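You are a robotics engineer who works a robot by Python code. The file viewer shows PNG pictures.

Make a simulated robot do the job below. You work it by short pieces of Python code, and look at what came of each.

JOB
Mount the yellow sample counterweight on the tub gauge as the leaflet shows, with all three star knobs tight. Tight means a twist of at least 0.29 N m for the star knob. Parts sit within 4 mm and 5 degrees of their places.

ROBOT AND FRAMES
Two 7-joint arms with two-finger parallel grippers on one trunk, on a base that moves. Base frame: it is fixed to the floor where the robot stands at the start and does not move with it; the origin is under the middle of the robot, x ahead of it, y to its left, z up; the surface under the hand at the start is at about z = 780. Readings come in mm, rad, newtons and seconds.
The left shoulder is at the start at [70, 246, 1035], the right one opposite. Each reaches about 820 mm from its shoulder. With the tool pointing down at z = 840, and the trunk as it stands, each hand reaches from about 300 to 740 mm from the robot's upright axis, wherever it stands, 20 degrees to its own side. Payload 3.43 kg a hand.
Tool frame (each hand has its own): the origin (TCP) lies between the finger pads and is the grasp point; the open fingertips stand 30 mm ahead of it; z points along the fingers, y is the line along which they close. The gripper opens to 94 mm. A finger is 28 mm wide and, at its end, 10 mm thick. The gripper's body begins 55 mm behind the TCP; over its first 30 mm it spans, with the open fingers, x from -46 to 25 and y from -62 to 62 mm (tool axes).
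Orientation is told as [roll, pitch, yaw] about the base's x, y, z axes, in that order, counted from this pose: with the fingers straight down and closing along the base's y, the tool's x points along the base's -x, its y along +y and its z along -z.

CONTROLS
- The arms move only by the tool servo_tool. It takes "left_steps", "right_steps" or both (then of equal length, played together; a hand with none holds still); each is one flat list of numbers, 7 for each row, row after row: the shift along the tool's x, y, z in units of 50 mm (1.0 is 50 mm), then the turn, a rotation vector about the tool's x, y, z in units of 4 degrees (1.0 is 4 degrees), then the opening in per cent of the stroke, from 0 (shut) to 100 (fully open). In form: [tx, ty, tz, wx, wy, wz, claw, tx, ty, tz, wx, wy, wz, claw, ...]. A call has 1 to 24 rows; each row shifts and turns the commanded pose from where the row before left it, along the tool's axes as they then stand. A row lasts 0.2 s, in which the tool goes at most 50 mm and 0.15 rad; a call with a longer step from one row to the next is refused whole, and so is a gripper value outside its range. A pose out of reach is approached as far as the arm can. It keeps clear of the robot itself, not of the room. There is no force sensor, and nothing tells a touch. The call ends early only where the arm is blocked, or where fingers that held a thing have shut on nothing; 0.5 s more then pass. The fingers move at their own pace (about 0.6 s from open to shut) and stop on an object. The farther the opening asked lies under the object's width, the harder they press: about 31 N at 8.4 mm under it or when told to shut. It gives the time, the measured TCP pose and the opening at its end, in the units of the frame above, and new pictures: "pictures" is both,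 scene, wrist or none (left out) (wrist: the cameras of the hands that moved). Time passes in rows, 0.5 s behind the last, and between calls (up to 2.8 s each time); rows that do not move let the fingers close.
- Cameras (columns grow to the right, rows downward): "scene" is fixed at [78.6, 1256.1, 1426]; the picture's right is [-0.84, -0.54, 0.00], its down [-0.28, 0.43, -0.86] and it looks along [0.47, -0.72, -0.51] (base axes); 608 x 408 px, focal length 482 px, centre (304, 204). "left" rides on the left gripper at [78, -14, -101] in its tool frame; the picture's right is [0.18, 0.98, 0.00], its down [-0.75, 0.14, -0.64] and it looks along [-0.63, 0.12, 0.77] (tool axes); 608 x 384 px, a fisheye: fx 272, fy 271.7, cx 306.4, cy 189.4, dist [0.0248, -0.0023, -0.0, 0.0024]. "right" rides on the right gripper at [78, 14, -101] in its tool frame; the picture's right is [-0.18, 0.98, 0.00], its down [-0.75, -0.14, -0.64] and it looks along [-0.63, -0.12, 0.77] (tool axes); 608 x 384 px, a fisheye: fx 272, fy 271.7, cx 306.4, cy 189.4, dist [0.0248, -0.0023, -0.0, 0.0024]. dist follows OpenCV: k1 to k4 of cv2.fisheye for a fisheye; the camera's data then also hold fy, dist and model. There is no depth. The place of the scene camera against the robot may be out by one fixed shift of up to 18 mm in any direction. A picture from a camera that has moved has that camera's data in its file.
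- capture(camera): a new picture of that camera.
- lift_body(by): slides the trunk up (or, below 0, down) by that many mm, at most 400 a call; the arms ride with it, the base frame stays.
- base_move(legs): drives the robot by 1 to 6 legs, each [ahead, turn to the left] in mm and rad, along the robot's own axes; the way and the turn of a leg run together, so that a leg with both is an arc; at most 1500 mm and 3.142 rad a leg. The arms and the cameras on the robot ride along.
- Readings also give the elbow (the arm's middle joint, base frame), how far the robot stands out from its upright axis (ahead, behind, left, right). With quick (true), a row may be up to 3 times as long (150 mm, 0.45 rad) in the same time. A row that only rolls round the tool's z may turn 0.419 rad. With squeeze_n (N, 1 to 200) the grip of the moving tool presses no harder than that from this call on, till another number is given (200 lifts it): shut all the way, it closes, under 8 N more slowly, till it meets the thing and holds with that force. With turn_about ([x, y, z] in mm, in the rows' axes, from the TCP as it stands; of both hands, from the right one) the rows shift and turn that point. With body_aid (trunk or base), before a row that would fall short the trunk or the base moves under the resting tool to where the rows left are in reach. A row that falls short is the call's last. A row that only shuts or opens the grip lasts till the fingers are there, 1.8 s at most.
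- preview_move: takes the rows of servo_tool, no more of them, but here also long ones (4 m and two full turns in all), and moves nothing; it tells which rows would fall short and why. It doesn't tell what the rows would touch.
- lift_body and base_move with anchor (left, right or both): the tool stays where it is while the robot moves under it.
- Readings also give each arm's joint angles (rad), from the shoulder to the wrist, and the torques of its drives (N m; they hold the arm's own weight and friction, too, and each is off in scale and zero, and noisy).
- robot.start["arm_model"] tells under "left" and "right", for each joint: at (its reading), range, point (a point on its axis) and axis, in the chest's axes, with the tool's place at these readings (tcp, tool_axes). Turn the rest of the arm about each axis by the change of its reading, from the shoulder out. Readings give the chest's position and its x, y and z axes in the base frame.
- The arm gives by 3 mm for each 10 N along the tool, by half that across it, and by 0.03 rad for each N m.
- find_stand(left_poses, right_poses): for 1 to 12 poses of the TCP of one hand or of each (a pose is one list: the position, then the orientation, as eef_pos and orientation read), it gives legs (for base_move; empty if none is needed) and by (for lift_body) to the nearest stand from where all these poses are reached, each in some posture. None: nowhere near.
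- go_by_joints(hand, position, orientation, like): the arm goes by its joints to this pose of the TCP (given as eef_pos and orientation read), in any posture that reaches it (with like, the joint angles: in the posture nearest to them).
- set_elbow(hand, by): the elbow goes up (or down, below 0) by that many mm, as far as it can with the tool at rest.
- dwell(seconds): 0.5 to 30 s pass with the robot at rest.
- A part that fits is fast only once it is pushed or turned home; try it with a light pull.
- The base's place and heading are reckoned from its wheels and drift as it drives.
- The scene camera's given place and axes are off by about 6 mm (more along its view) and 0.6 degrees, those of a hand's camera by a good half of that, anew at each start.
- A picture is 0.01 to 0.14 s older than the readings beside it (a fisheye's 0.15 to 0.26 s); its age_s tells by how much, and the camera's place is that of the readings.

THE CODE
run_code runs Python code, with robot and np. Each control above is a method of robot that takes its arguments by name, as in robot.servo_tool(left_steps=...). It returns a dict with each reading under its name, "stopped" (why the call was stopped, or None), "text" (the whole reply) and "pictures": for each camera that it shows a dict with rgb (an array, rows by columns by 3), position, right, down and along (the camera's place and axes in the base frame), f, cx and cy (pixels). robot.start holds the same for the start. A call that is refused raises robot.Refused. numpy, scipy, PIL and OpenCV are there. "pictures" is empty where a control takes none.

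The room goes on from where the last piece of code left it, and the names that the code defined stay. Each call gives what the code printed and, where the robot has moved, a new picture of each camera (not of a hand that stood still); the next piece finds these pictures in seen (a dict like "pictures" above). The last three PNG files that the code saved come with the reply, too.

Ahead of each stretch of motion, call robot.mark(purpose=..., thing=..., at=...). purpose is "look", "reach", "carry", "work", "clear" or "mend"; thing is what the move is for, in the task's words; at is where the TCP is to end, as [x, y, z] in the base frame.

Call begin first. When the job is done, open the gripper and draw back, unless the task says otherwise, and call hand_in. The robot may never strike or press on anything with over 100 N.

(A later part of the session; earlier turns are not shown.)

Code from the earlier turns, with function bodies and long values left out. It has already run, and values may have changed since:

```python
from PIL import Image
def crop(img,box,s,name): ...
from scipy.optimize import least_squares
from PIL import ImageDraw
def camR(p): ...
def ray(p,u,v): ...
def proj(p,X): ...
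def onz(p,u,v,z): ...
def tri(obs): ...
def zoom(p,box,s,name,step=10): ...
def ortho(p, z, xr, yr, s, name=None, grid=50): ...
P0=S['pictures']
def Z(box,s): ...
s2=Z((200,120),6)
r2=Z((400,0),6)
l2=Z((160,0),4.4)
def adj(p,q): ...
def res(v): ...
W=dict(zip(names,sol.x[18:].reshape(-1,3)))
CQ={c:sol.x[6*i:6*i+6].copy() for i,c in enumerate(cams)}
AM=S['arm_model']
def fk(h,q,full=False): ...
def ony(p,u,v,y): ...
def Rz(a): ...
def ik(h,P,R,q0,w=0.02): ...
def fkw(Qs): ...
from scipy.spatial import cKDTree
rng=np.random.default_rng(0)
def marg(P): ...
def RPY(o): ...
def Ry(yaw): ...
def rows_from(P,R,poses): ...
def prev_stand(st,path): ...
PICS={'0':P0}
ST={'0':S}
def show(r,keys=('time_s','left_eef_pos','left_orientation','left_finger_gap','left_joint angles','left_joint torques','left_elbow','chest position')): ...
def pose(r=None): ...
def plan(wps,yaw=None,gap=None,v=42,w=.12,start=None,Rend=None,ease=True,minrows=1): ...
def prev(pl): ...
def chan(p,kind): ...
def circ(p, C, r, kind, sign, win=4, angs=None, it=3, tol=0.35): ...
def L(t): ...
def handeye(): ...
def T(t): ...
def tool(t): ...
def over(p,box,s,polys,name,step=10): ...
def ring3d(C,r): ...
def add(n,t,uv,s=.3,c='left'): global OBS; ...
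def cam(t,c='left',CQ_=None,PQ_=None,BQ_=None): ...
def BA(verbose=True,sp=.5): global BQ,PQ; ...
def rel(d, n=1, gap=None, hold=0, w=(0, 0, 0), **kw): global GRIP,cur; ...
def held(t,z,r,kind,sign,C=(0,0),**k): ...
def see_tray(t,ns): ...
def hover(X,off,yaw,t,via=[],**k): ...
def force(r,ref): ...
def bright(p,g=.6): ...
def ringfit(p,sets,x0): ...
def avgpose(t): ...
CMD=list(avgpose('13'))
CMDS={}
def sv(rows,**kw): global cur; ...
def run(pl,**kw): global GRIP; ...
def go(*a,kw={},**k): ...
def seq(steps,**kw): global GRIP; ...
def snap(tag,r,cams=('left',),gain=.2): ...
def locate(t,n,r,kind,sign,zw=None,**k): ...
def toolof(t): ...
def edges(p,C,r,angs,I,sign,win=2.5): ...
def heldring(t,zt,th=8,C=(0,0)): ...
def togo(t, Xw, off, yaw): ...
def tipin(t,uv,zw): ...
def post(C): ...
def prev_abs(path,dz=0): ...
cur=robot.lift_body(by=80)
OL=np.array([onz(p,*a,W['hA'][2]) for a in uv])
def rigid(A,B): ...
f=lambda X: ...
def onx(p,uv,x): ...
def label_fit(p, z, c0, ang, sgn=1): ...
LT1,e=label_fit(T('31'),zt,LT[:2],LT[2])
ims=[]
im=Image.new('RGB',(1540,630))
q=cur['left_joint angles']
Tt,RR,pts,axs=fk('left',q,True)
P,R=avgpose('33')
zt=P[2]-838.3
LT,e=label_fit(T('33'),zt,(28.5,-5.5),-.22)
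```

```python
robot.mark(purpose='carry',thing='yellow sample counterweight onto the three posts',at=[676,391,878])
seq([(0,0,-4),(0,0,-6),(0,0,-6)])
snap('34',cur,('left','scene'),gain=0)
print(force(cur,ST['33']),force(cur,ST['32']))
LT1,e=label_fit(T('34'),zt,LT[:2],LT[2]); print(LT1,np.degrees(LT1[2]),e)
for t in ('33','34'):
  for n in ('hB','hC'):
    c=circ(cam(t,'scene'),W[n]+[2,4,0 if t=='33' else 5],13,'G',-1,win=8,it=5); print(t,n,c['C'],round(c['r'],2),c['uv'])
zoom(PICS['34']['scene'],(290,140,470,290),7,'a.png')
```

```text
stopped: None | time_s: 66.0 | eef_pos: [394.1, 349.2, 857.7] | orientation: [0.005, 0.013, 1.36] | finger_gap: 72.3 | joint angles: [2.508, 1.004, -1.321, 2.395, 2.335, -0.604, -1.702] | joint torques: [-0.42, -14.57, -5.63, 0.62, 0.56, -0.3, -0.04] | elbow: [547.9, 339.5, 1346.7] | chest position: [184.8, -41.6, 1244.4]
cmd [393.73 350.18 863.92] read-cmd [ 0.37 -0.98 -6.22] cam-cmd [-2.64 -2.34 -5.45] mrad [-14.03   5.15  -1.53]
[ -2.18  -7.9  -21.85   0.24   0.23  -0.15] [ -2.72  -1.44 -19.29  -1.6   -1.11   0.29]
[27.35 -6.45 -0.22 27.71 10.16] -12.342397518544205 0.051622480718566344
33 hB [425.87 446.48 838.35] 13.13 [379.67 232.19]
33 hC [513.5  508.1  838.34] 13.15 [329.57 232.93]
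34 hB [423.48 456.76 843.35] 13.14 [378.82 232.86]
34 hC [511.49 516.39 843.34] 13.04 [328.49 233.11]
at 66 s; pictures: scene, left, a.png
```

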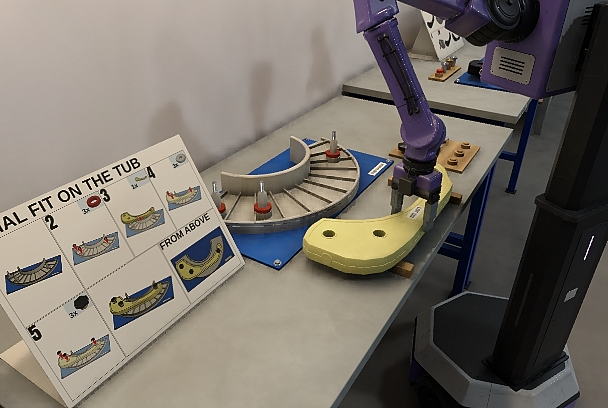

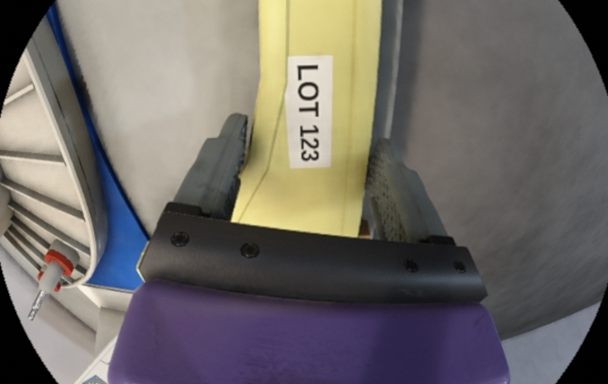

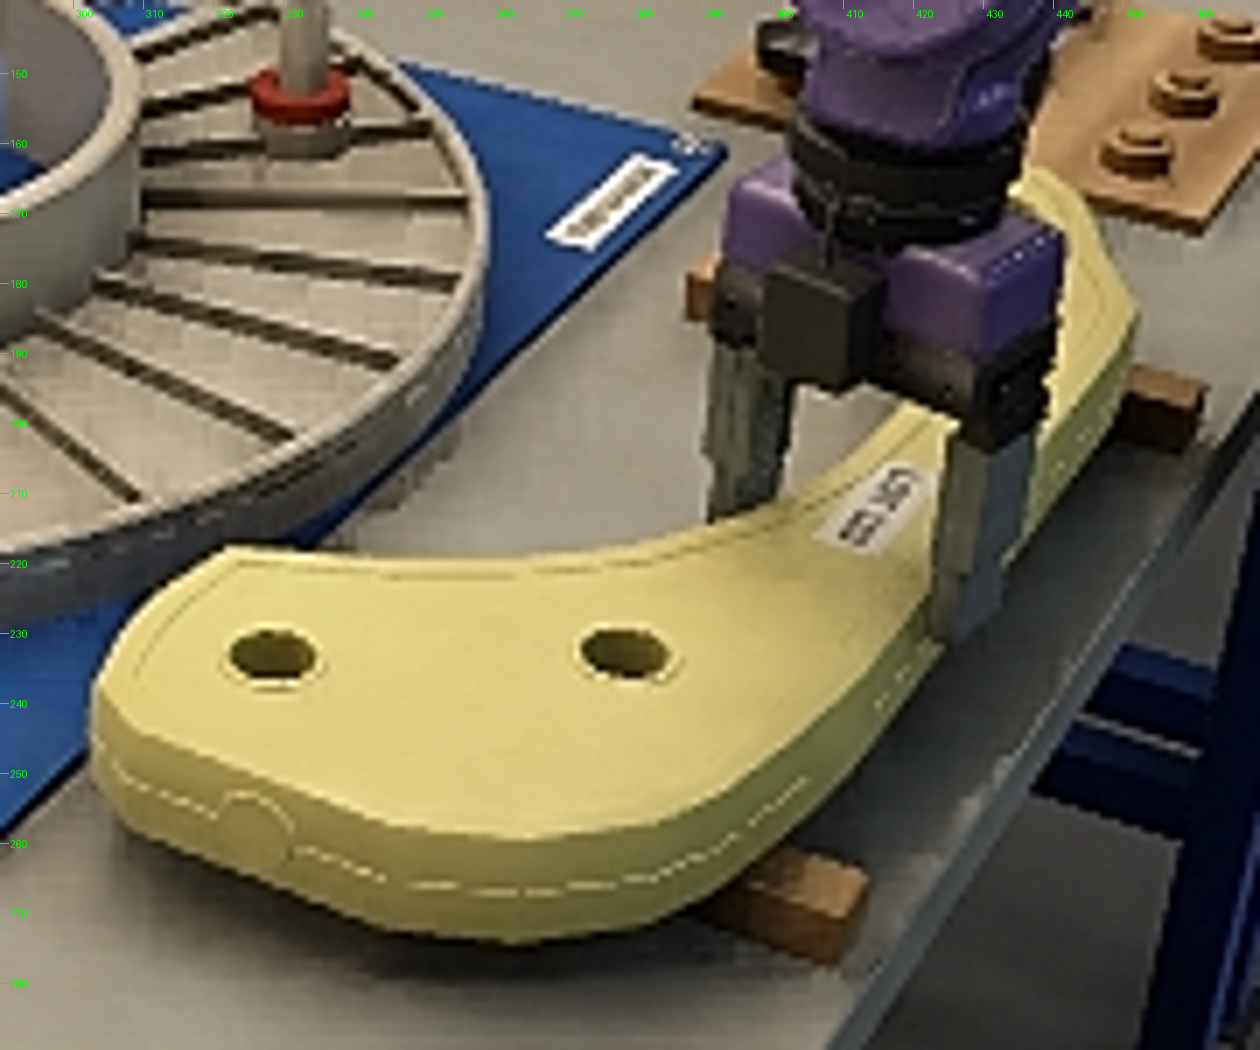

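```python
def labpose(p_rgb,z0,c0,ang):
    p=dict(T('34')); p['rgb']=p_rgb; v,e=label_fit(p,z0,c0,ang); k=29.84/v[3]; o=p['position']
    return o+(np.r_[v[:2],z0]-o)*k,np.degrees(v[2]),v[4]*k
print(labpose(PICS['33']['left']['rgb'],zt,LT[:2],LT[2]))
print(labpose(PICS['34']['left']['rgb'],zt,LT[:2],LT[2]))
print(labpose(seen['left']['rgb'],zt,LT[:2],LT[2]))
cur=robot.dwell(seconds=1); show(cur); snap('35',cur,('left','scene'),gain=0)
print(labpose(PICS['35']['left']['rgb'],zt,LT[:2],LT[2])); print(force(cur,ST['32']))
```

```text
(array([28.28, -5.48,  8.73]), np.float64(-12.517518507410943), np.float64(10.998203172345027))
(array([23.5 , -5.6 , 18.16]), np.float64(-12.342397518544205), np.float64(10.936860183417647))
(array([23.51, -5.61, 18.18]), np.float64(-12.347430835759754), np.float64(10.937726974305999))
stopped: None | time_s: 67.0 | eef_pos: [394.1, 349.2, 857.7] | orientation: [0.005, 0.013, 1.36] | finger_gap: 72.3 | joint angles: [2.51, 1.005, -1.323, 2.393, 2.33, -0.604, -1.698] | joint torques: [-1.3, -13.89, -5.73, 1.24, 0.61, -0.27, -0.09] | elbow: [548.1, 340.5, 1345.8] | chest position: [185.0, -41.8, 1244.4]
cmd [393.73 350.18 863.92] read-cmd [ 0.37 -0.98 -6.22] cam-cmd [-2.67 -2.26 -5.44] mrad [-14.6    5.28  -1.54]
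(array([23.45, -5.65, 18.4 ]), np.float64(-12.371351240331892), np.float64(10.915932791980298))
[ -1.65   2.11 -16.97  -2.65  -1.42   0.55]
at 67 s; pictures: scene
```

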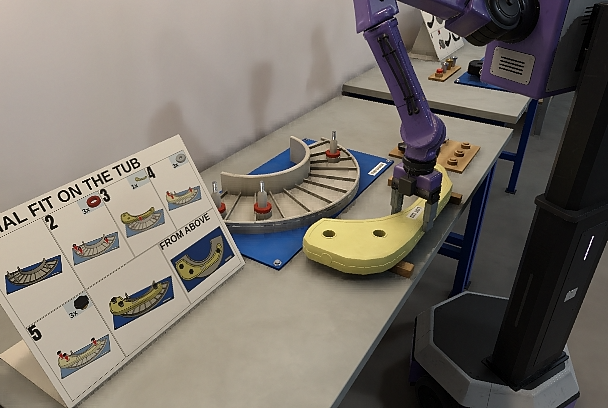

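```python
sc=cam('0','scene')
# thickness of the weight from picture 24
z=Z((470,0),8); p=L('24')
for top,bot in [((615,415),(233,283)),((737,1020),(430,815))]:
    Xt=onz(p,*z(*top),838.3); d=ray(p,*z(*bot)); o=p['position']; s=np.linalg.norm((Xt-o)[:2])/np.linalg.norm(d[:2]); print(Xt,o+s*d)
zoom(bright(P0['scene'],.8),(380,170,470,290),11,'a.png')
zoom(bright(PICS['29']['left'],.8),(330,0,430,250),5,'b.png')
zoom(bright(PICS['24']['left'],.8),(0,0,608,384),2.5,'c.png',20)
```

```text
[438.12  39.15 838.3 ] [438.73  38.58 802.28]
[482.52  39.97 838.3 ] [483.28  38.79 804.65]
at 67 s; pictures: a.png, b.png, c.png
```

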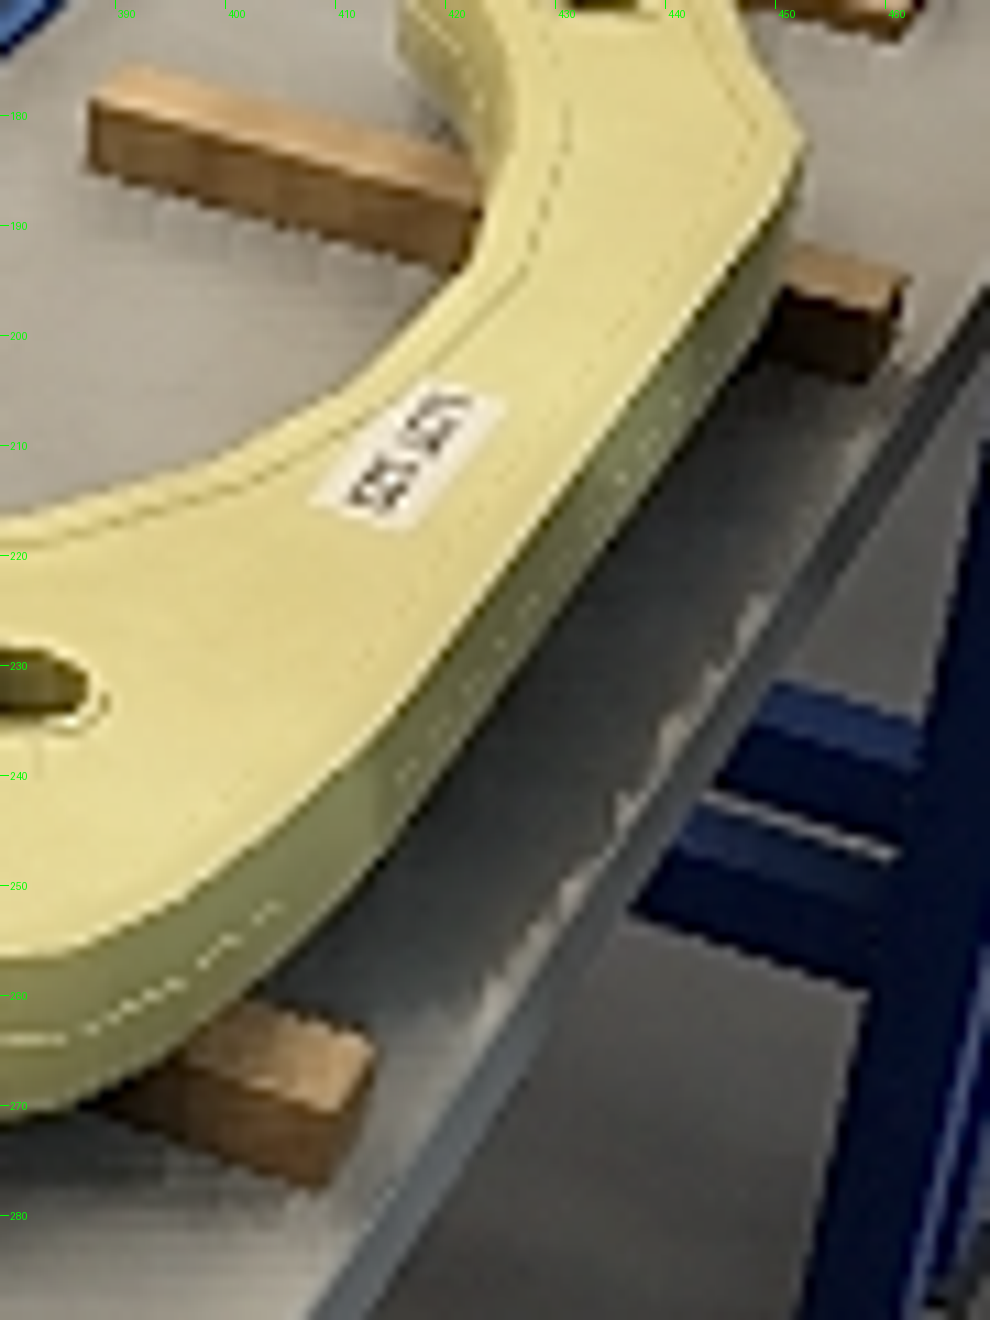

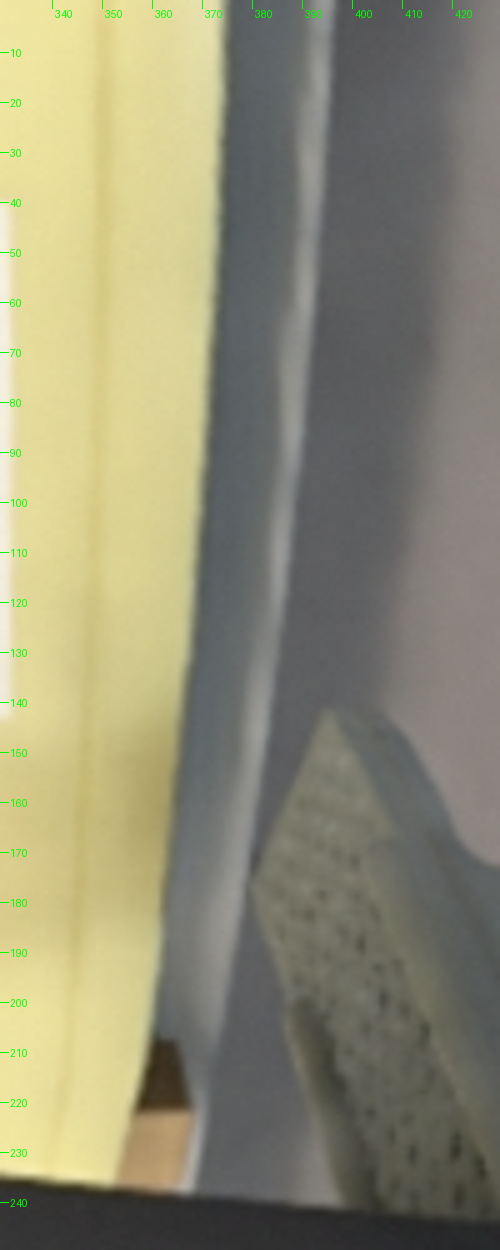

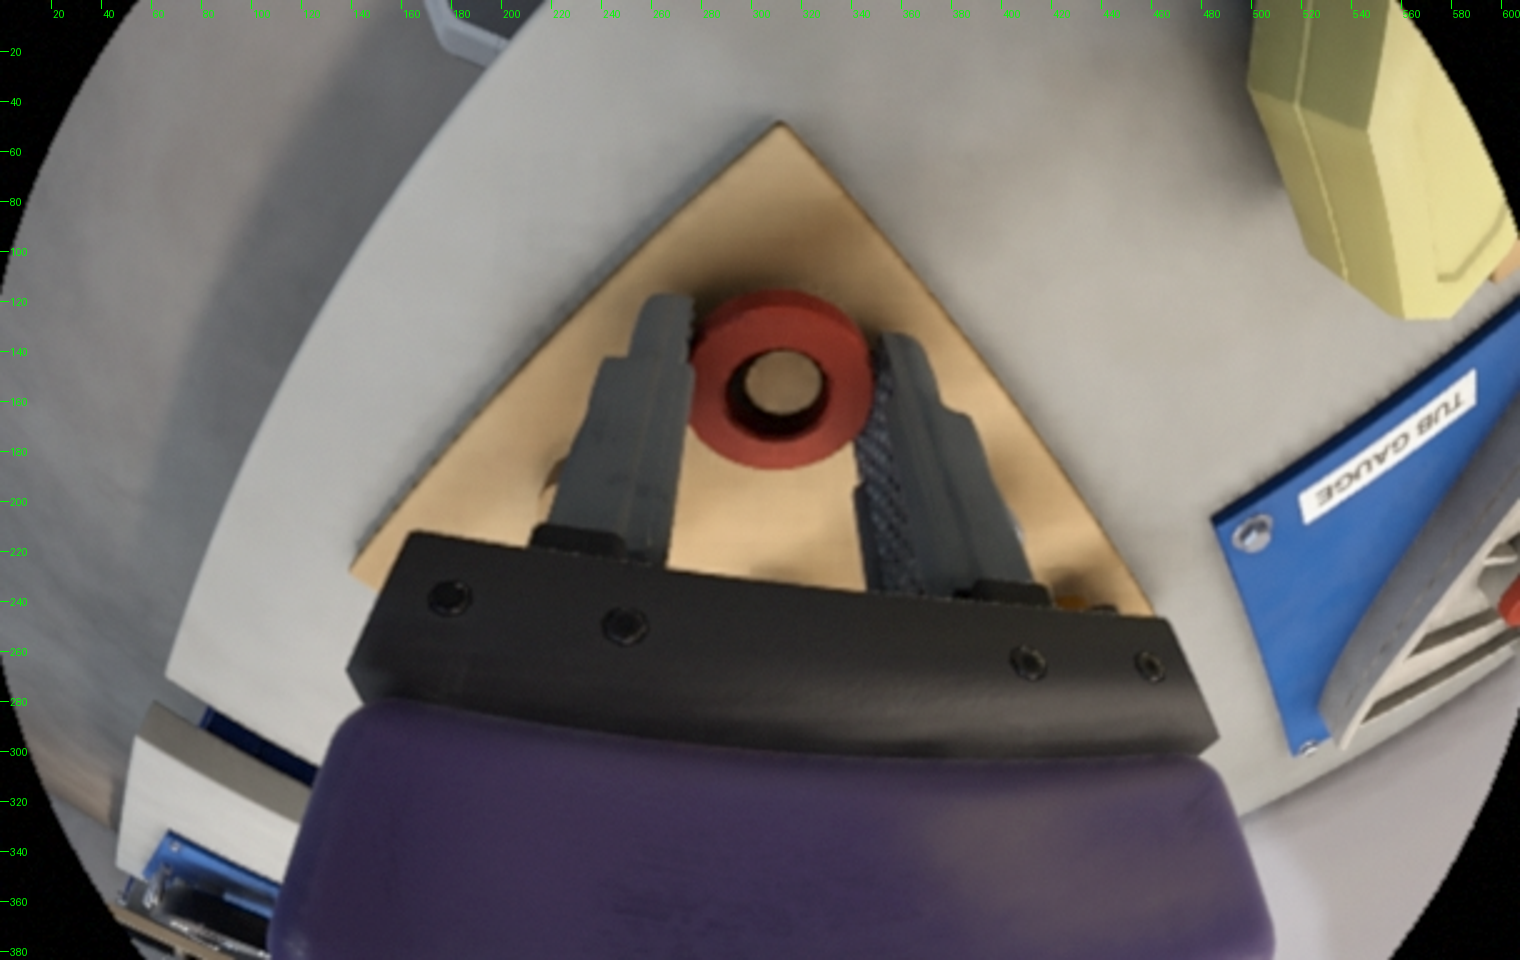

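```python
def vert(p,top,bot,zt=None,zb=None):
    if zt is not None: Xa=onz(p,*top,zt); d=ray(p,*bot)
    else: Xa=onz(p,*bot,zb); d=ray(p,*top)
    o=p['position']; return Xa,o+d*np.linalg.norm((Xa-o)[:2])/np.linalg.norm(d[:2])
z=Z((380,170),11); z29=Z((330,0),5)
print('bat tri',W['bat1'],W['bat2'])
print(tri([(sc,*z(376,1043)),(cam('0'),*l2(1362,138)),(L('29'),*z29(192,1112))]))
print(tri([(sc,*z(337,1108)),(cam('0'),*l2(1410,160))]))
for top,bot in [((337,1108),(320,1195)),((88,102),(88,172)),((890,310),(872,388))]: print(vert(sc,z(*top),z(*bot),zt=800))
print(vert(L('29'),z29(192,1112),z29(176,1040),zt=800))
for zz in (776,780):
    print('edge',zz,[onz(sc,*z(*a),zz) for a in [(305,1318),(560,935),(985,290)]],[onz(L('29'),*z29(*a),zz) for a in [(335,5),(285,600),(215,1080)]],[onz(cam('0'),*l2(*a),zz) for a in [(1040,2),(1380,125),(1538,195)]])
print('thick scene',vert(sc,s2(1003,832),s2(1000,921),zt=838.3),vert(sc,s2(665,740),s2(665,826),zt=838.3))
print('thick right',vert(cam('0','right'),r2(262,422),r2(200,385),zt=838.3))
# rim
z2=Z((330,0),5.5)
print('rim end',tri([(sc,*s2(730,106)),(cam('2'),*z2(143,569))]))
z=Z((230,0),4); z5=Z((230,0),5)
print('rim end L',tri([(L('22c'),*z(380,500)),(L('22'),*Z((250,90),7)(603,965)),(cam('2'),*z2(1284,449))]))
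for zz in (812,818,824):
  for t in ('25','7','0'):
    c=circ(cam(t),[866,305,zz],277,'gray',1,win=10,it=4,angs={'25':np.arange(112,140,.5),'7':np.arange(235,262,.5),'0':np.arange(150,215,1.)}[t]) if t=='0' else None
    if c: print(zz,t,c['C'],c['r'],c['rms'])
```

```text
bat tri [543.67 137.26 798.37] [544.37 114.31 797.96]
(array([337.74, 458.68, 797.74]), [array([0.5, 0.1]), array([-0.3, -0.5]), array([-1.7,  1. ])])
(array([337.72, 482.03, 798.27]), [array([-0.2, -0.1]), array([ 0. , -0.3])])
(array([336.59, 484.15, 800.  ]), array([337.2 , 484.34, 779.28]))
(array([541.38, 142.21, 800.  ]), array([539.61, 141.52, 780.39]))
(array([342.19, 133.74, 800.  ]), array([342.67, 133.84, 778.73]))
(array([336.94, 454.92, 800.  ]), array([336.78, 454.87, 780.02]))
edge 776 [array([327.26, 514.68, 776.  ]), array([329.41, 377.12, 776.  ]), array([335.15,  67.35, 776.  ])] [array([329.66, 263.83, 776.  ]), array([327.9 , 358.92, 776.  ]), array([325.44, 471.26, 776.  ])] [array([333.28, 334.96, 776.  ]), array([329.24, 478.72, 776.  ]), array([324.97, 563.92, 776.  ])]
edge 780 [array([325.86, 519.31, 780.  ]), array([327.99, 382.61, 780.  ]), array([333.7 ,  74.78, 780.  ])] [array([330.95, 263.83, 780.  ]), array([329.22, 357.  , 780.  ]), array([326.8 , 467.09, 780.  ])] [array([333.55, 333.74, 780.  ]), array([329.54, 476.18, 780.  ]), array([325.31, 560.6 , 780.  ])]
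thick scene (array([408.15, 543.84, 838.3 ]), array([406.51, 543.14, 801.41])) (array([528.28, 561.19, 838.3 ]), array([527.79, 560.88, 801.58]))
thick right (array([438.44,  39.29, 838.3 ]), array([439.07,  38.87, 801.77]))
rim end (array([826.75,  21.73, 813.09]), [array([-0., -0.]), array([-0., -0.])])
rim end L (array([854.28, 591.1 , 815.5 ]), [array([-0.6,  0. ]), array([1.2, 0.4]), array([-0.1, -0.1])])
812 0 [871.3 306.9 812. ] 288.4832984124627 0.24296284070607044
818 0 [863.17 305.22 818.  ] 283.6642871266434 0.20456698693470798
824 0 [856.34 303.78 824.  ] 280.1594431917402 0.235613155108922
at 67 s; pictures: none, as the robot has not moved
```

```python
m=AM['left']; lo,hi=np.array(m['range']).T
Qs=rng.uniform([lo[0],lo[1],lo[2],.2],hi[:4],(4000000,4))
Wp,E,A5=fkw(Qs); mg=np.minimum(Qs-np.r_[lo[:3],.45],hi[:4]-Qs).min(1)
def margins(Pw,zt,sel=None):
    out=[]
    for p,z_ in zip(Pw,zt):
        idx=np.array(TREE.query_ball_point(p,14),int)
        if len(idx)==0: out.append(-.1); continue
        bend=np.arccos(np.clip(-A5[idx]@z_,-1,1))
        g=np.minimum(np.minimum(mg[idx],2.03-bend),(E[idx,1]-130)/300); out.append(min(g.max(),.5))
    return np.array(out)
TREE=cKDTree(Wp)
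LW=np.array([(300,530,820),(370,530,820),(683,560,930),(683,560,849)],float)-[190,0,0]
RW=np.array([(395,120,880),(395,120,840),(708,150,955),(708,150,870)],float)+[0,0,190]
rs=[]
for bx in (60,100,140,185):
 for by in (-43,20,80,150,220,300):
  for hd in (0,.2,.4,.6,.8):
   for dz in (50,100,150,210):
    o=np.array([bx,by,1034.7+dz]); Lc=(LW-o)@Rz(hd); Rc=(RW-o)@Rz(hd)
    gl=margins(Lc,[np.array([1,0,0])@Rz(hd)]*4); gr=margins(Rc*[1,-1,1],[np.array([0,0,-1.])]*4)
    rs.append((min(gl.min(),gr.min()),bx,by,hd,dz,*gl,*gr,Rc[0,0],Rc[0,1]))
rs=np.array(rs); np.set_printoptions(linewidth=200)
print(rs[np.argsort(-rs[:,0])][:14])
for by in (-43,20,80,150): s=rs[rs[:,2]==by]; print(s[np.argsort(-s[:,0])][:3])
```

```text
[[  0.45 140.   -43.     0.4   50.     0.5    0.5    0.5    0.5    0.45   0.49   0.46   0.5  298.35  50.83]
 [  0.44 140.   -43.     0.4  100.     0.5    0.5    0.5    0.5    0.49   0.44   0.5    0.5  298.35  50.83]
 [  0.41 100.   -43.     0.4   50.     0.5    0.5    0.5    0.46   0.5    0.5    0.41   0.44 335.19  35.25]
 [  0.41 185.   -43.     0.4  150.     0.5    0.5    0.5    0.5    0.45   0.41   0.5    0.5  256.9   68.36]
 [  0.4  185.    20.     0.2  150.     0.5    0.5    0.5    0.5    0.4    0.43   0.45   0.42 225.68  56.29]
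 [  0.4  140.    80.     0.2  210.     0.5    0.5    0.5    0.5    0.4    0.47   0.5    0.5  257.86 -11.46]
 [  0.39 100.    80.     0.2  210.     0.5    0.5    0.5    0.5    0.45   0.5    0.46   0.39 297.07 -19.4 ]
 [  0.39 185.   -43.     0.4  100.     0.5    0.5    0.5    0.5    0.42   0.39   0.5    0.5  256.9   68.36]
 [  0.39 185.    20.     0.4  210.     0.5    0.5    0.5    0.5    0.39   0.47   0.5    0.5  232.36  10.33]
 [  0.38 185.    20.     0.2  100.     0.5    0.5    0.5    0.5    0.38   0.4    0.45   0.46 225.68  56.29]
 [  0.37 185.   -43.     0.4   50.     0.5    0.5    0.5    0.5    0.37   0.39   0.5    0.5  256.9   68.36]
 [  0.37  60.    20.     0.4   50.     0.5    0.5    0.5    0.5    0.37   0.39   0.42   0.5  347.5  -38.35]
 [  0.37  60.   150.     0.2  210.     0.5    0.5    0.5    0.48   0.37   0.46   0.5    0.37 322.36 -95.96]
 [  0.36 140.    20.     0.2  100.     0.5    0.5    0.5    0.5    0.41   0.45   0.36   0.4  269.78  47.35]]
[[  0.45 140.   -43.     0.4   50.     0.5    0.5    0.5    0.5    0.45   0.49   0.46   0.5  298.35  50.83]
 [  0.44 140.   -43.     0.4  100.     0.5    0.5    0.5    0.5    0.49   0.44   0.5    0.5  298.35  50.83]
 [  0.41 100.   -43.     0.4   50.     0.5    0.5    0.5    0.46   0.5    0.5    0.41   0.44 335.19  35.25]]
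[[  0.4  185.    20.     0.2  150.     0.5    0.5    0.5    0.5    0.4    0.43   0.45   0.42 225.68  56.29]
 [  0.39 185.    20.     0.4  210.     0.5    0.5    0.5    0.5    0.39   0.47   0.5    0.5  232.36  10.33]
 [  0.38 185.    20.     0.2  100.     0.5    0.5    0.5    0.5    0.38   0.4    0.45   0.46 225.68  56.29]]
[[  0.4  140.    80.     0.2  210.     0.5    0.5    0.5    0.5    0.4    0.47   0.5    0.5  257.86 -11.46]
 [  0.39 100.    80.     0.2  210.     0.5    0.5    0.5    0.5    0.45   0.5    0.46   0.39 297.07 -19.4 ]
 [  0.36 100.    80.     0.2  150.     0.5    0.5    0.5    0.5    0.36   0.42   0.49   0.44 297.07 -19.4 ]]
[[  0.37  60.   150.     0.2  210.     0.5    0.5    0.5    0.48   0.37   0.46   0.5    0.37 322.36 -95.96]
 [  0.34 140.   150.     0.   210.     0.48   0.5    0.5    0.5    0.34   0.43   0.42   0.39 255.   -30.  ]
 [  0.31 100.   150.     0.   150.     0.5    0.5    0.5    0.5    0.34   0.39   0.31   0.31 295.   -30.  ]]
at 67 s; pictures: none, as the robot has not moved
```

```python
RL=np.array([[0,-1,0],[0,0,-1],[1,0,0]],float).T
b0=np.array([184.6,-43,0]); h0=-.464
def emu(st,P,R):
    bx,by,hd,dz=st; M=Rz(h0-hd); return b0+M@(np.array(P,float)-[bx,by,dz]),M@R
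def rpose(r=None):
    r=r or cur; return np.array(r['right_eef_pos'],float),RPY(r['right_orientation'])
yR=np.radians(-58)
for st in [(140,-43,.42,0),(140,-43,.42,-70),(185,-43,.45,0),(185,-43,.45,-60),(160,-43,.45,-40)]:
    lp=[(CMD[0]+[-29,6,14],CMD[1],90)]
    Pw=np.array([st[0],st[1],st[3]])+Rz(st[2]-h0)@(lp[0][0]-b0)
    lp+=[(*emu(st,p,RL),90) for p in [(270,530,820),(370,530,820),(390,533,850),(560,550,930),(683,560,930),(683,560,849),(600,560,852),(550,540,950)]]
    rp=[(*emu(st,p,Ry(y)),90) for p,y in [((560,100,1050),-.3),((420,120,900),yR),((397,120,847),yR),((417,123,877),yR),((587,140,957),yR),((708,150,957),yR),((708,150,877),yR),((708,150,950),yR)]]
    print(st,Pw,'\n  L',robot.preview_move(left_steps=rows_from(*CMD,lp))['text'],'\n  R',robot.preview_move(right_steps=rows_from(*rpose(),rp))['text'])
```

```text
(140, -43, 0.42, 0) [-54.47 349.4  877.92] 
  L left hand would fall short: row 7, 8 (row 7: the arm is stretched; short by 47.0 mm and 0.0 rad; another posture of the arm reaches the last pose; with body_aid the robot looks for a place from which the rows are in reach) 
  R every row is in reach
(140, -43, 0.42, -70) [-54.47 349.4  807.92] 
  L every row is in reach 
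  R every row is in reach
(185, -43, 0.45, 0) [-21.15 343.39 877.92] 
  L left hand would fall short: row 7 (row 7: the arm is stretched; short by 9.0 mm and 0.0 rad; another posture of the arm reaches the last pose; with body_aid the robot looks for a place from which the rows are in reach) 
  R every row is in reach
(185, -43, 0.45, -60) [-21.15 343.39 817.92] 
  L every row is in reach 
  R every row is in reach
(160, -43, 0.45, -40) [-46.15 343.39 837.92] 
  L every row is in reach 
  R every row is in reach
at 67 s; pictures: scene
```

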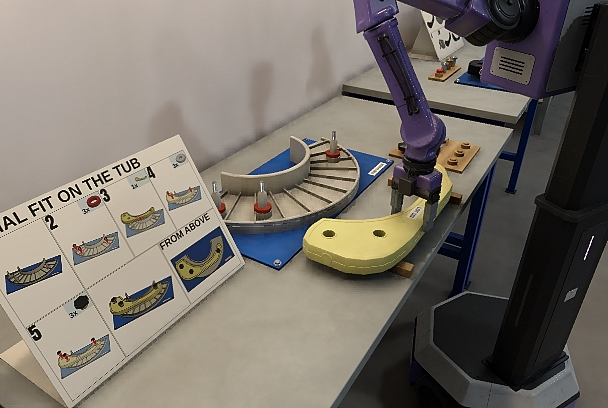

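```python
robot.mark(purpose='mend',thing='yellow sample counterweight, slid to the bench edge for a two-handed lift',at=[364,356,857])
seq([(0,0,4.5),(0,5,0),(0,10,0),(0,10,0),(0,6,0)],squeeze_n=200)
snap('36',cur,('left','scene'),gain=0)
print(force(cur,ST['32']))
print(labpose(PICS['36']['left']['rgb'],zt,LT[:2],LT[2]))
def holes(t,guess,ns=('hB','hC'),win=9):
    out={}
    for n in ns:
        c=circ(cam(t,'scene'),W[n]+guess,13,'G',-1,win=win,it=5); print(t,n,c['C'],round(c['r'],2),round(c['rms'],2),c['uv']); out[n]=c['C']
    return out
holes('36',[-26,13,0])
zoom(PICS['36']['scene'],(290,140,480,290),7,'a.png')
```

```text
stopped: None | time_s: 68.5 | eef_pos: [370.2, 352.8, 858.3] | orientation: [-0.005, 0.012, 1.356] | finger_gap: 72.3 | joint angles: [2.48, 1.061, -1.379, 2.389, 2.321, -0.703, -1.7] | joint torques: [-7.03, -8.95, -10.95, -0.19, 1.46, 2.09, -0.09] | elbow: [545.5, 351.9, 1334.0] | chest position: [187.0, -44.6, 1243.7]
cmd [363.4  356.63 859.46] read-cmd [ 6.8  -3.83 -1.16] cam-cmd [ 4.58 -6.65 -0.88] mrad [-13.87  -3.34  -6.66]
[17.99 -0.44 -0.65 -1.57 -0.39  0.49]
(array([22.85, -6.38, 18.64]), np.float64(-13.103713694336648), np.float64(10.913169422864387))
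36 hB [402.2  452.42 838.35] 13.22 0.2 [388.74 237.02]
36 hC [490.2  514.45 838.34] 13.04 0.19 [337.67 237.83]
at 68 s; pictures: scene, right, left, a.png
```

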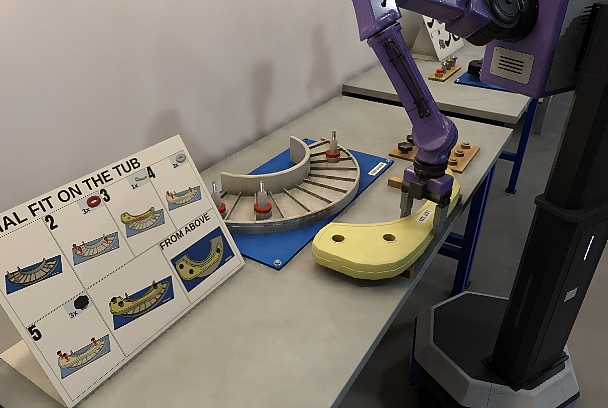

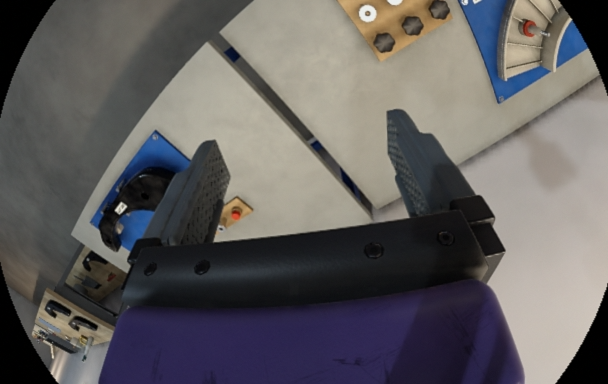

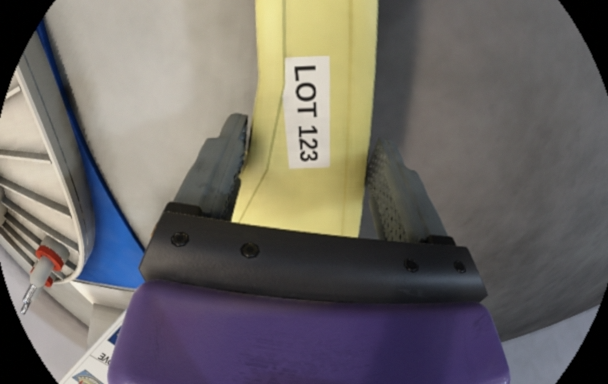

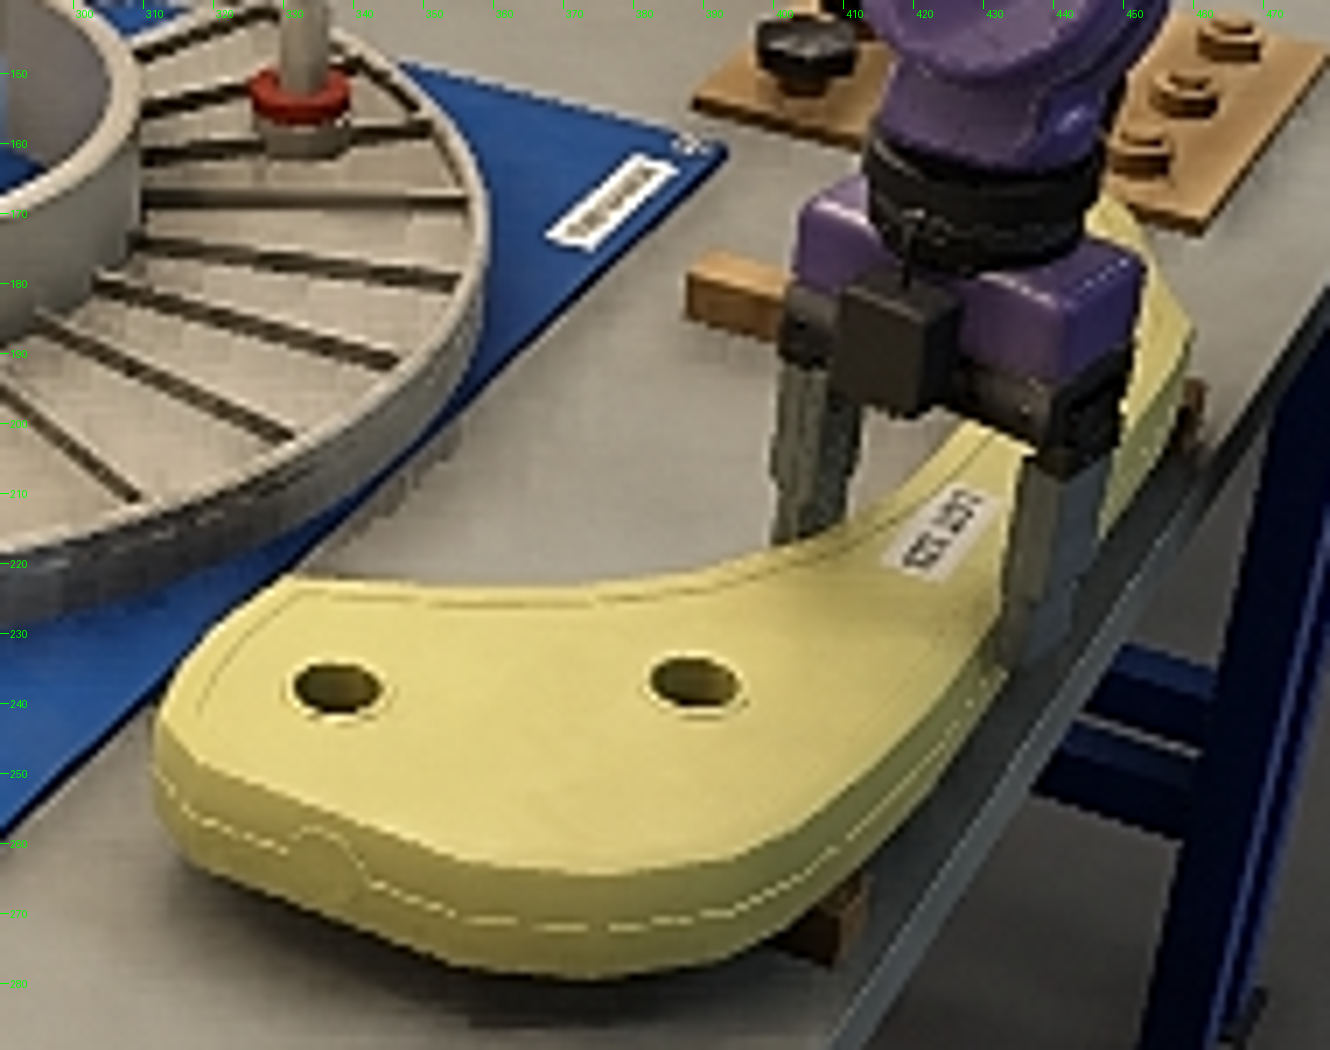

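```python
robot.mark(purpose='clear',thing='yellow sample counterweight',at=[370,353,882])
seq([(2,-6.5,0),(0,0,0,0,90),(0,0,-22)])
snap('37',cur,('left','scene'))
HB=holes('37',[-22,10,0])
robot.mark(purpose='reach',thing='yellow sample counterweight, with both hands',at=[374,525,820])
cur=robot.base_move(legs=[[0,0.9]]); print(cur['text'])
CMD[:]=pose(cur); snap('38',cur,('left','right','scene'))
```

```text
stopped: None | time_s: 70.6 | eef_pos: [369.5, 353.7, 881.4] | orientation: [-0.005, -0.003, 1.365] | finger_gap: 90.4 | joint angles: [2.522, 0.97, -1.447, 2.452, 2.265, -0.703, -1.651] | joint torques: [0.53, -9.57, -3.4, 1.04, -0.08, 0.07, 0.03] | elbow: [546.0, 337.4, 1355.7] | chest position: [185.0, -41.9, 1244.8]
cmd [369.37 353.29 881.45] read-cmd [ 0.13  0.41 -0.05] cam-cmd [-1.34 -1.17  0.51] mrad [-0.92 -6.62  2.9 ]
37 hB [402.19 452.45 838.35] 13.22 0.23 [388.73 237.02]
37 hC [490.19 514.46 838.34] 13.03 0.2 [337.67 237.83]
time_s: 73.5
left_eef_pos: [-27.6, 341.3, 881.4]
left_orientation: [-0.006, -0.001, 2.308]
left_finger_gap: 90.4
left_joint angles: [2.522, 0.97, -1.447, 2.449, 2.264, -0.702, -1.648]
left_joint torques: [-0.28, -9.69, -3.5, 1.37, 0.13, 0.0, -0.05]
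left_elbow: [88.6, 473.2, 1354.6]
right_eef_pos: [606.7, 3.6, 1311.0]
right_orientation: [0.0, 0.0, 0.477]
right_finger_gap: 94.2
right_joint angles: [2.693, 0.696, 1.038, 1.852, 1.738, 2.019, -2.857]
right_joint torques: [9.63, -2.22, 6.27, -5.72, -0.01, -0.07, 0.07]
right_elbow: [538.9, -324.9, 1453.9]
trunk travel left (down, up): [-825.0, 15.0]
robot x, y, heading: [183.8, -40.7, 0.484]
stands out: [451.0, 272.0, 564.0, 489.0]
chest position: [185.1, -41.7, 1244.8]
chest axes: [[0.888, 0.4598, 0.0], [-0.4598, 0.888, 0.0003], [0.0002, -0.0003, 1.0]]
cmd [-27.6 341.3 881.4] read-cmd [0. 0. 0.] cam-cmd [-0.12 -2.16  0.4 ] mrad [ 0.37  0.11 -0.79]
at 74 s; pictures: scene, right, left
```

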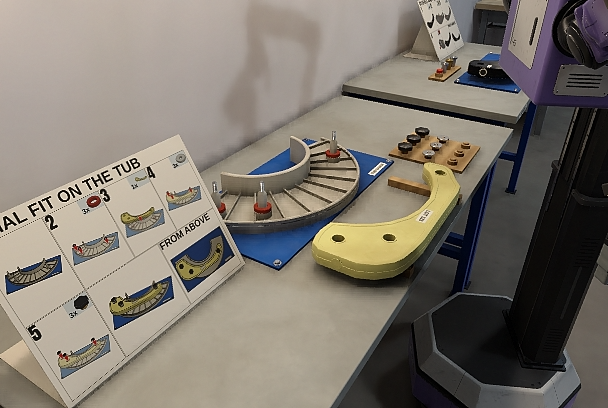

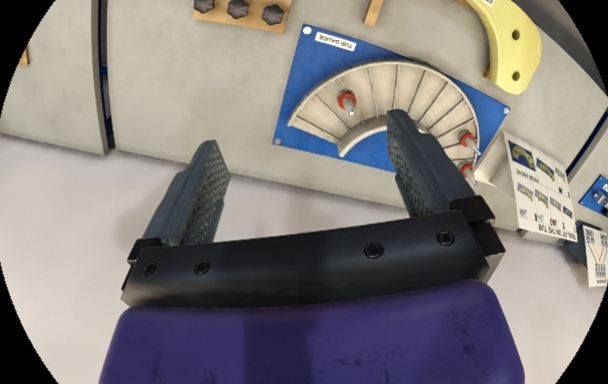

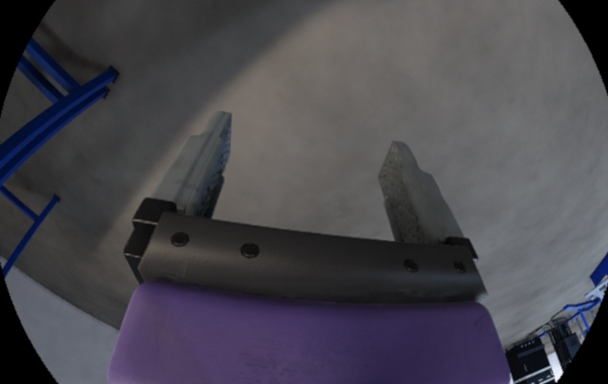

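```python
HB=holes('38',[-22,10,0],('hA','hB','hC')); H0=holes('0',[0,0,0],('hA','hB','hC'))
thw,Rw,tw,e=rigid(np.array([H0[n][:2] for n in HB]),np.array([HB[n][:2] for n in HB])); print(np.degrees(thw),e)
def wnow(X): X=np.array(X,float); X[...,:2]=X[...,:2]@Rw.T+tw; return X
p=adj(PICS['38']['right'],CQ['right'])
im=zoom(p,(180,0,560,200),4,None); d=ImageDraw.Draw(im)
LM={n:W[n] for n in ('knob1','knob2','knob3','scr1','scr2','tipA','tipB','tc3','bat1','bat2')}; LM.update({n:wnow(W[n]) for n in('hB','hC')})
for n,Xx in LM.items():
    u,v=(proj(p,Xx)-[180,0]+.5)*4; d.ellipse([u-2,v-2,u+2,v+2],fill=(0,255,0)); print(n,round(u),round(v))
im.save('a.png')
```

```text
38 hA [415.57  98.5  838.32] 13.09 0.26 [439.57 171.89]
38 hB [402.14 452.41 838.35] 13.21 0.27 [388.75 237.05]
38 hC [490.18 514.34 838.34] 13.1 0.2 [337.68 237.83]
0 hA [436.4   88.38 838.32] 12.76 0.38 [433.31 168.5 ]
0 hB [423.81 442.51 838.35] 13.15 0.28 [381.32 231.64]
0 hC [511.77 503.73 838.34] 13.1 0.28 [331.28 232.25]
0.1304823257719971 [[ 0.04  0.04]
 [ 0.09  0.23]
 [-0.13 -0.27]]
knob1 368 58
knob2 228 32
knob3 91 9
scr1 504 122
scr2 1298 450
tipA 679 452
tipB 1189 619
tc3 410 136
bat1 773 109
bat2 734 95
hB 1340 149
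hC 1339 313
at 74 s; pictures: a.png
```

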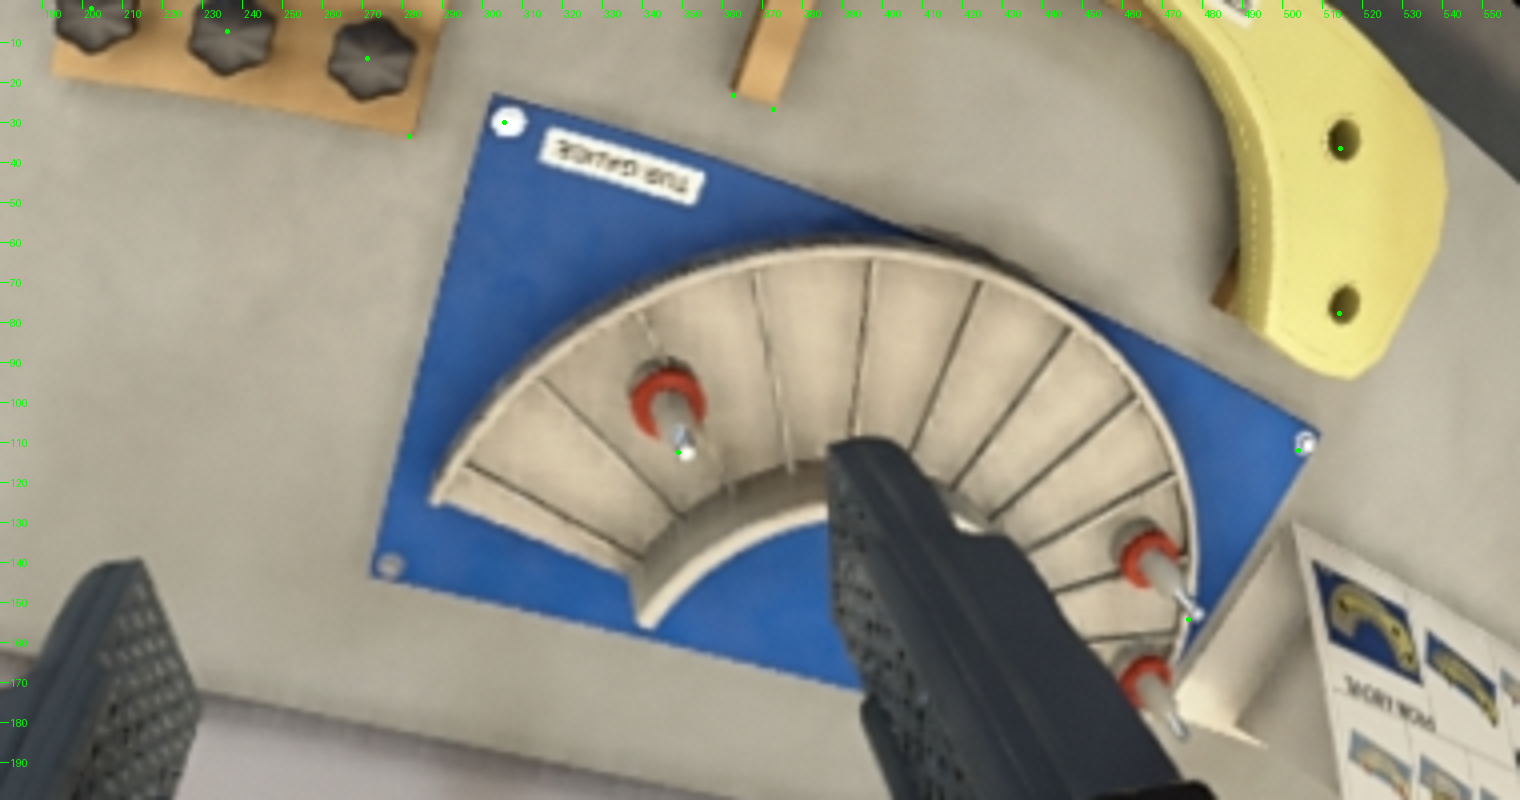

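```python
z=Z((180,0),4)
ob={'knob1':(372,62),'knob2':(232,36),'scr1':(509,122),'scr2':(1306,443),'tipA':(686,452),'tipB':(1197,613),'tc3':(414,135),'hB':(1343,140),'hC':(1344,304),'bat1':(775,104),'bat2':(737,92)}
def M2(v,X): X=np.array(X,float); return (X-b0)@Rz(v[2]).T+b0+[v[0],v[1],0]
s=least_squares(lambda v:np.concatenate([proj(p,M2(v,LM[n]))-z(*ob[n]) for n in ob]),[0,0,0]); DR=s.x; print(DR*[1,1,1e3],s.fun.round(1))
M=lambda X:M2(DR,X)
GL=M(wnow([396,515,819.5])); print('left grip',GL,'edge',M([326.5,520,780]),'batten',M([337.7,482,798]))
# right grip
im=ortho(cam('0','right'),838.3,(360,500),(30,170),7,None,20); im2=ortho(cam('0'),838.3,(360,500),(30,170),7,None,20)
GRw=np.array([425,105,838.3]); 
for i in (im,im2):
    d=ImageDraw.Draw(i); Rg=Ry(yR)[:2,:2]
    for s_ in(1,-1): d.line([((170-y)*7,(500-x)*7) for x,y in np.array([(14,s_*34),(-14,s_*34)])@Rg.T+GRw[:2]],fill=(255,0,0),width=2)
im.save('a.png'); im2.save('b.png')
print(OL[10:23,:2])
```

```text
[ 0.06 -3.1  12.37] [-0.3 -0.5 -0.3 -0.3 -0.2  0.1 -0.2 -0.2  0.1 -0.4  0.1 -0.1 -0.1  0.6  0.2 -0.   0.1  0.1  0.5  0.7  0.   0.3]
left grip [367.27 524.27 819.5 ] edge [319.59 518.61 780.  ] batten [331.26 480.75 798.  ]
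[[412.91 232.17]
 [426.98 167.72]
 [445.11 128.04]
 [462.31 103.22]
 [485.95  78.38]
 [491.76  53.62]
 [483.29  40.3 ]
 [438.75  40.48]
 [418.52  53.92]
 [390.53 103.52]
 [369.37 133.31]
 [363.61 172.95]
 [360.68 296.84]]
at 74 s; pictures: a.png, b.png
```

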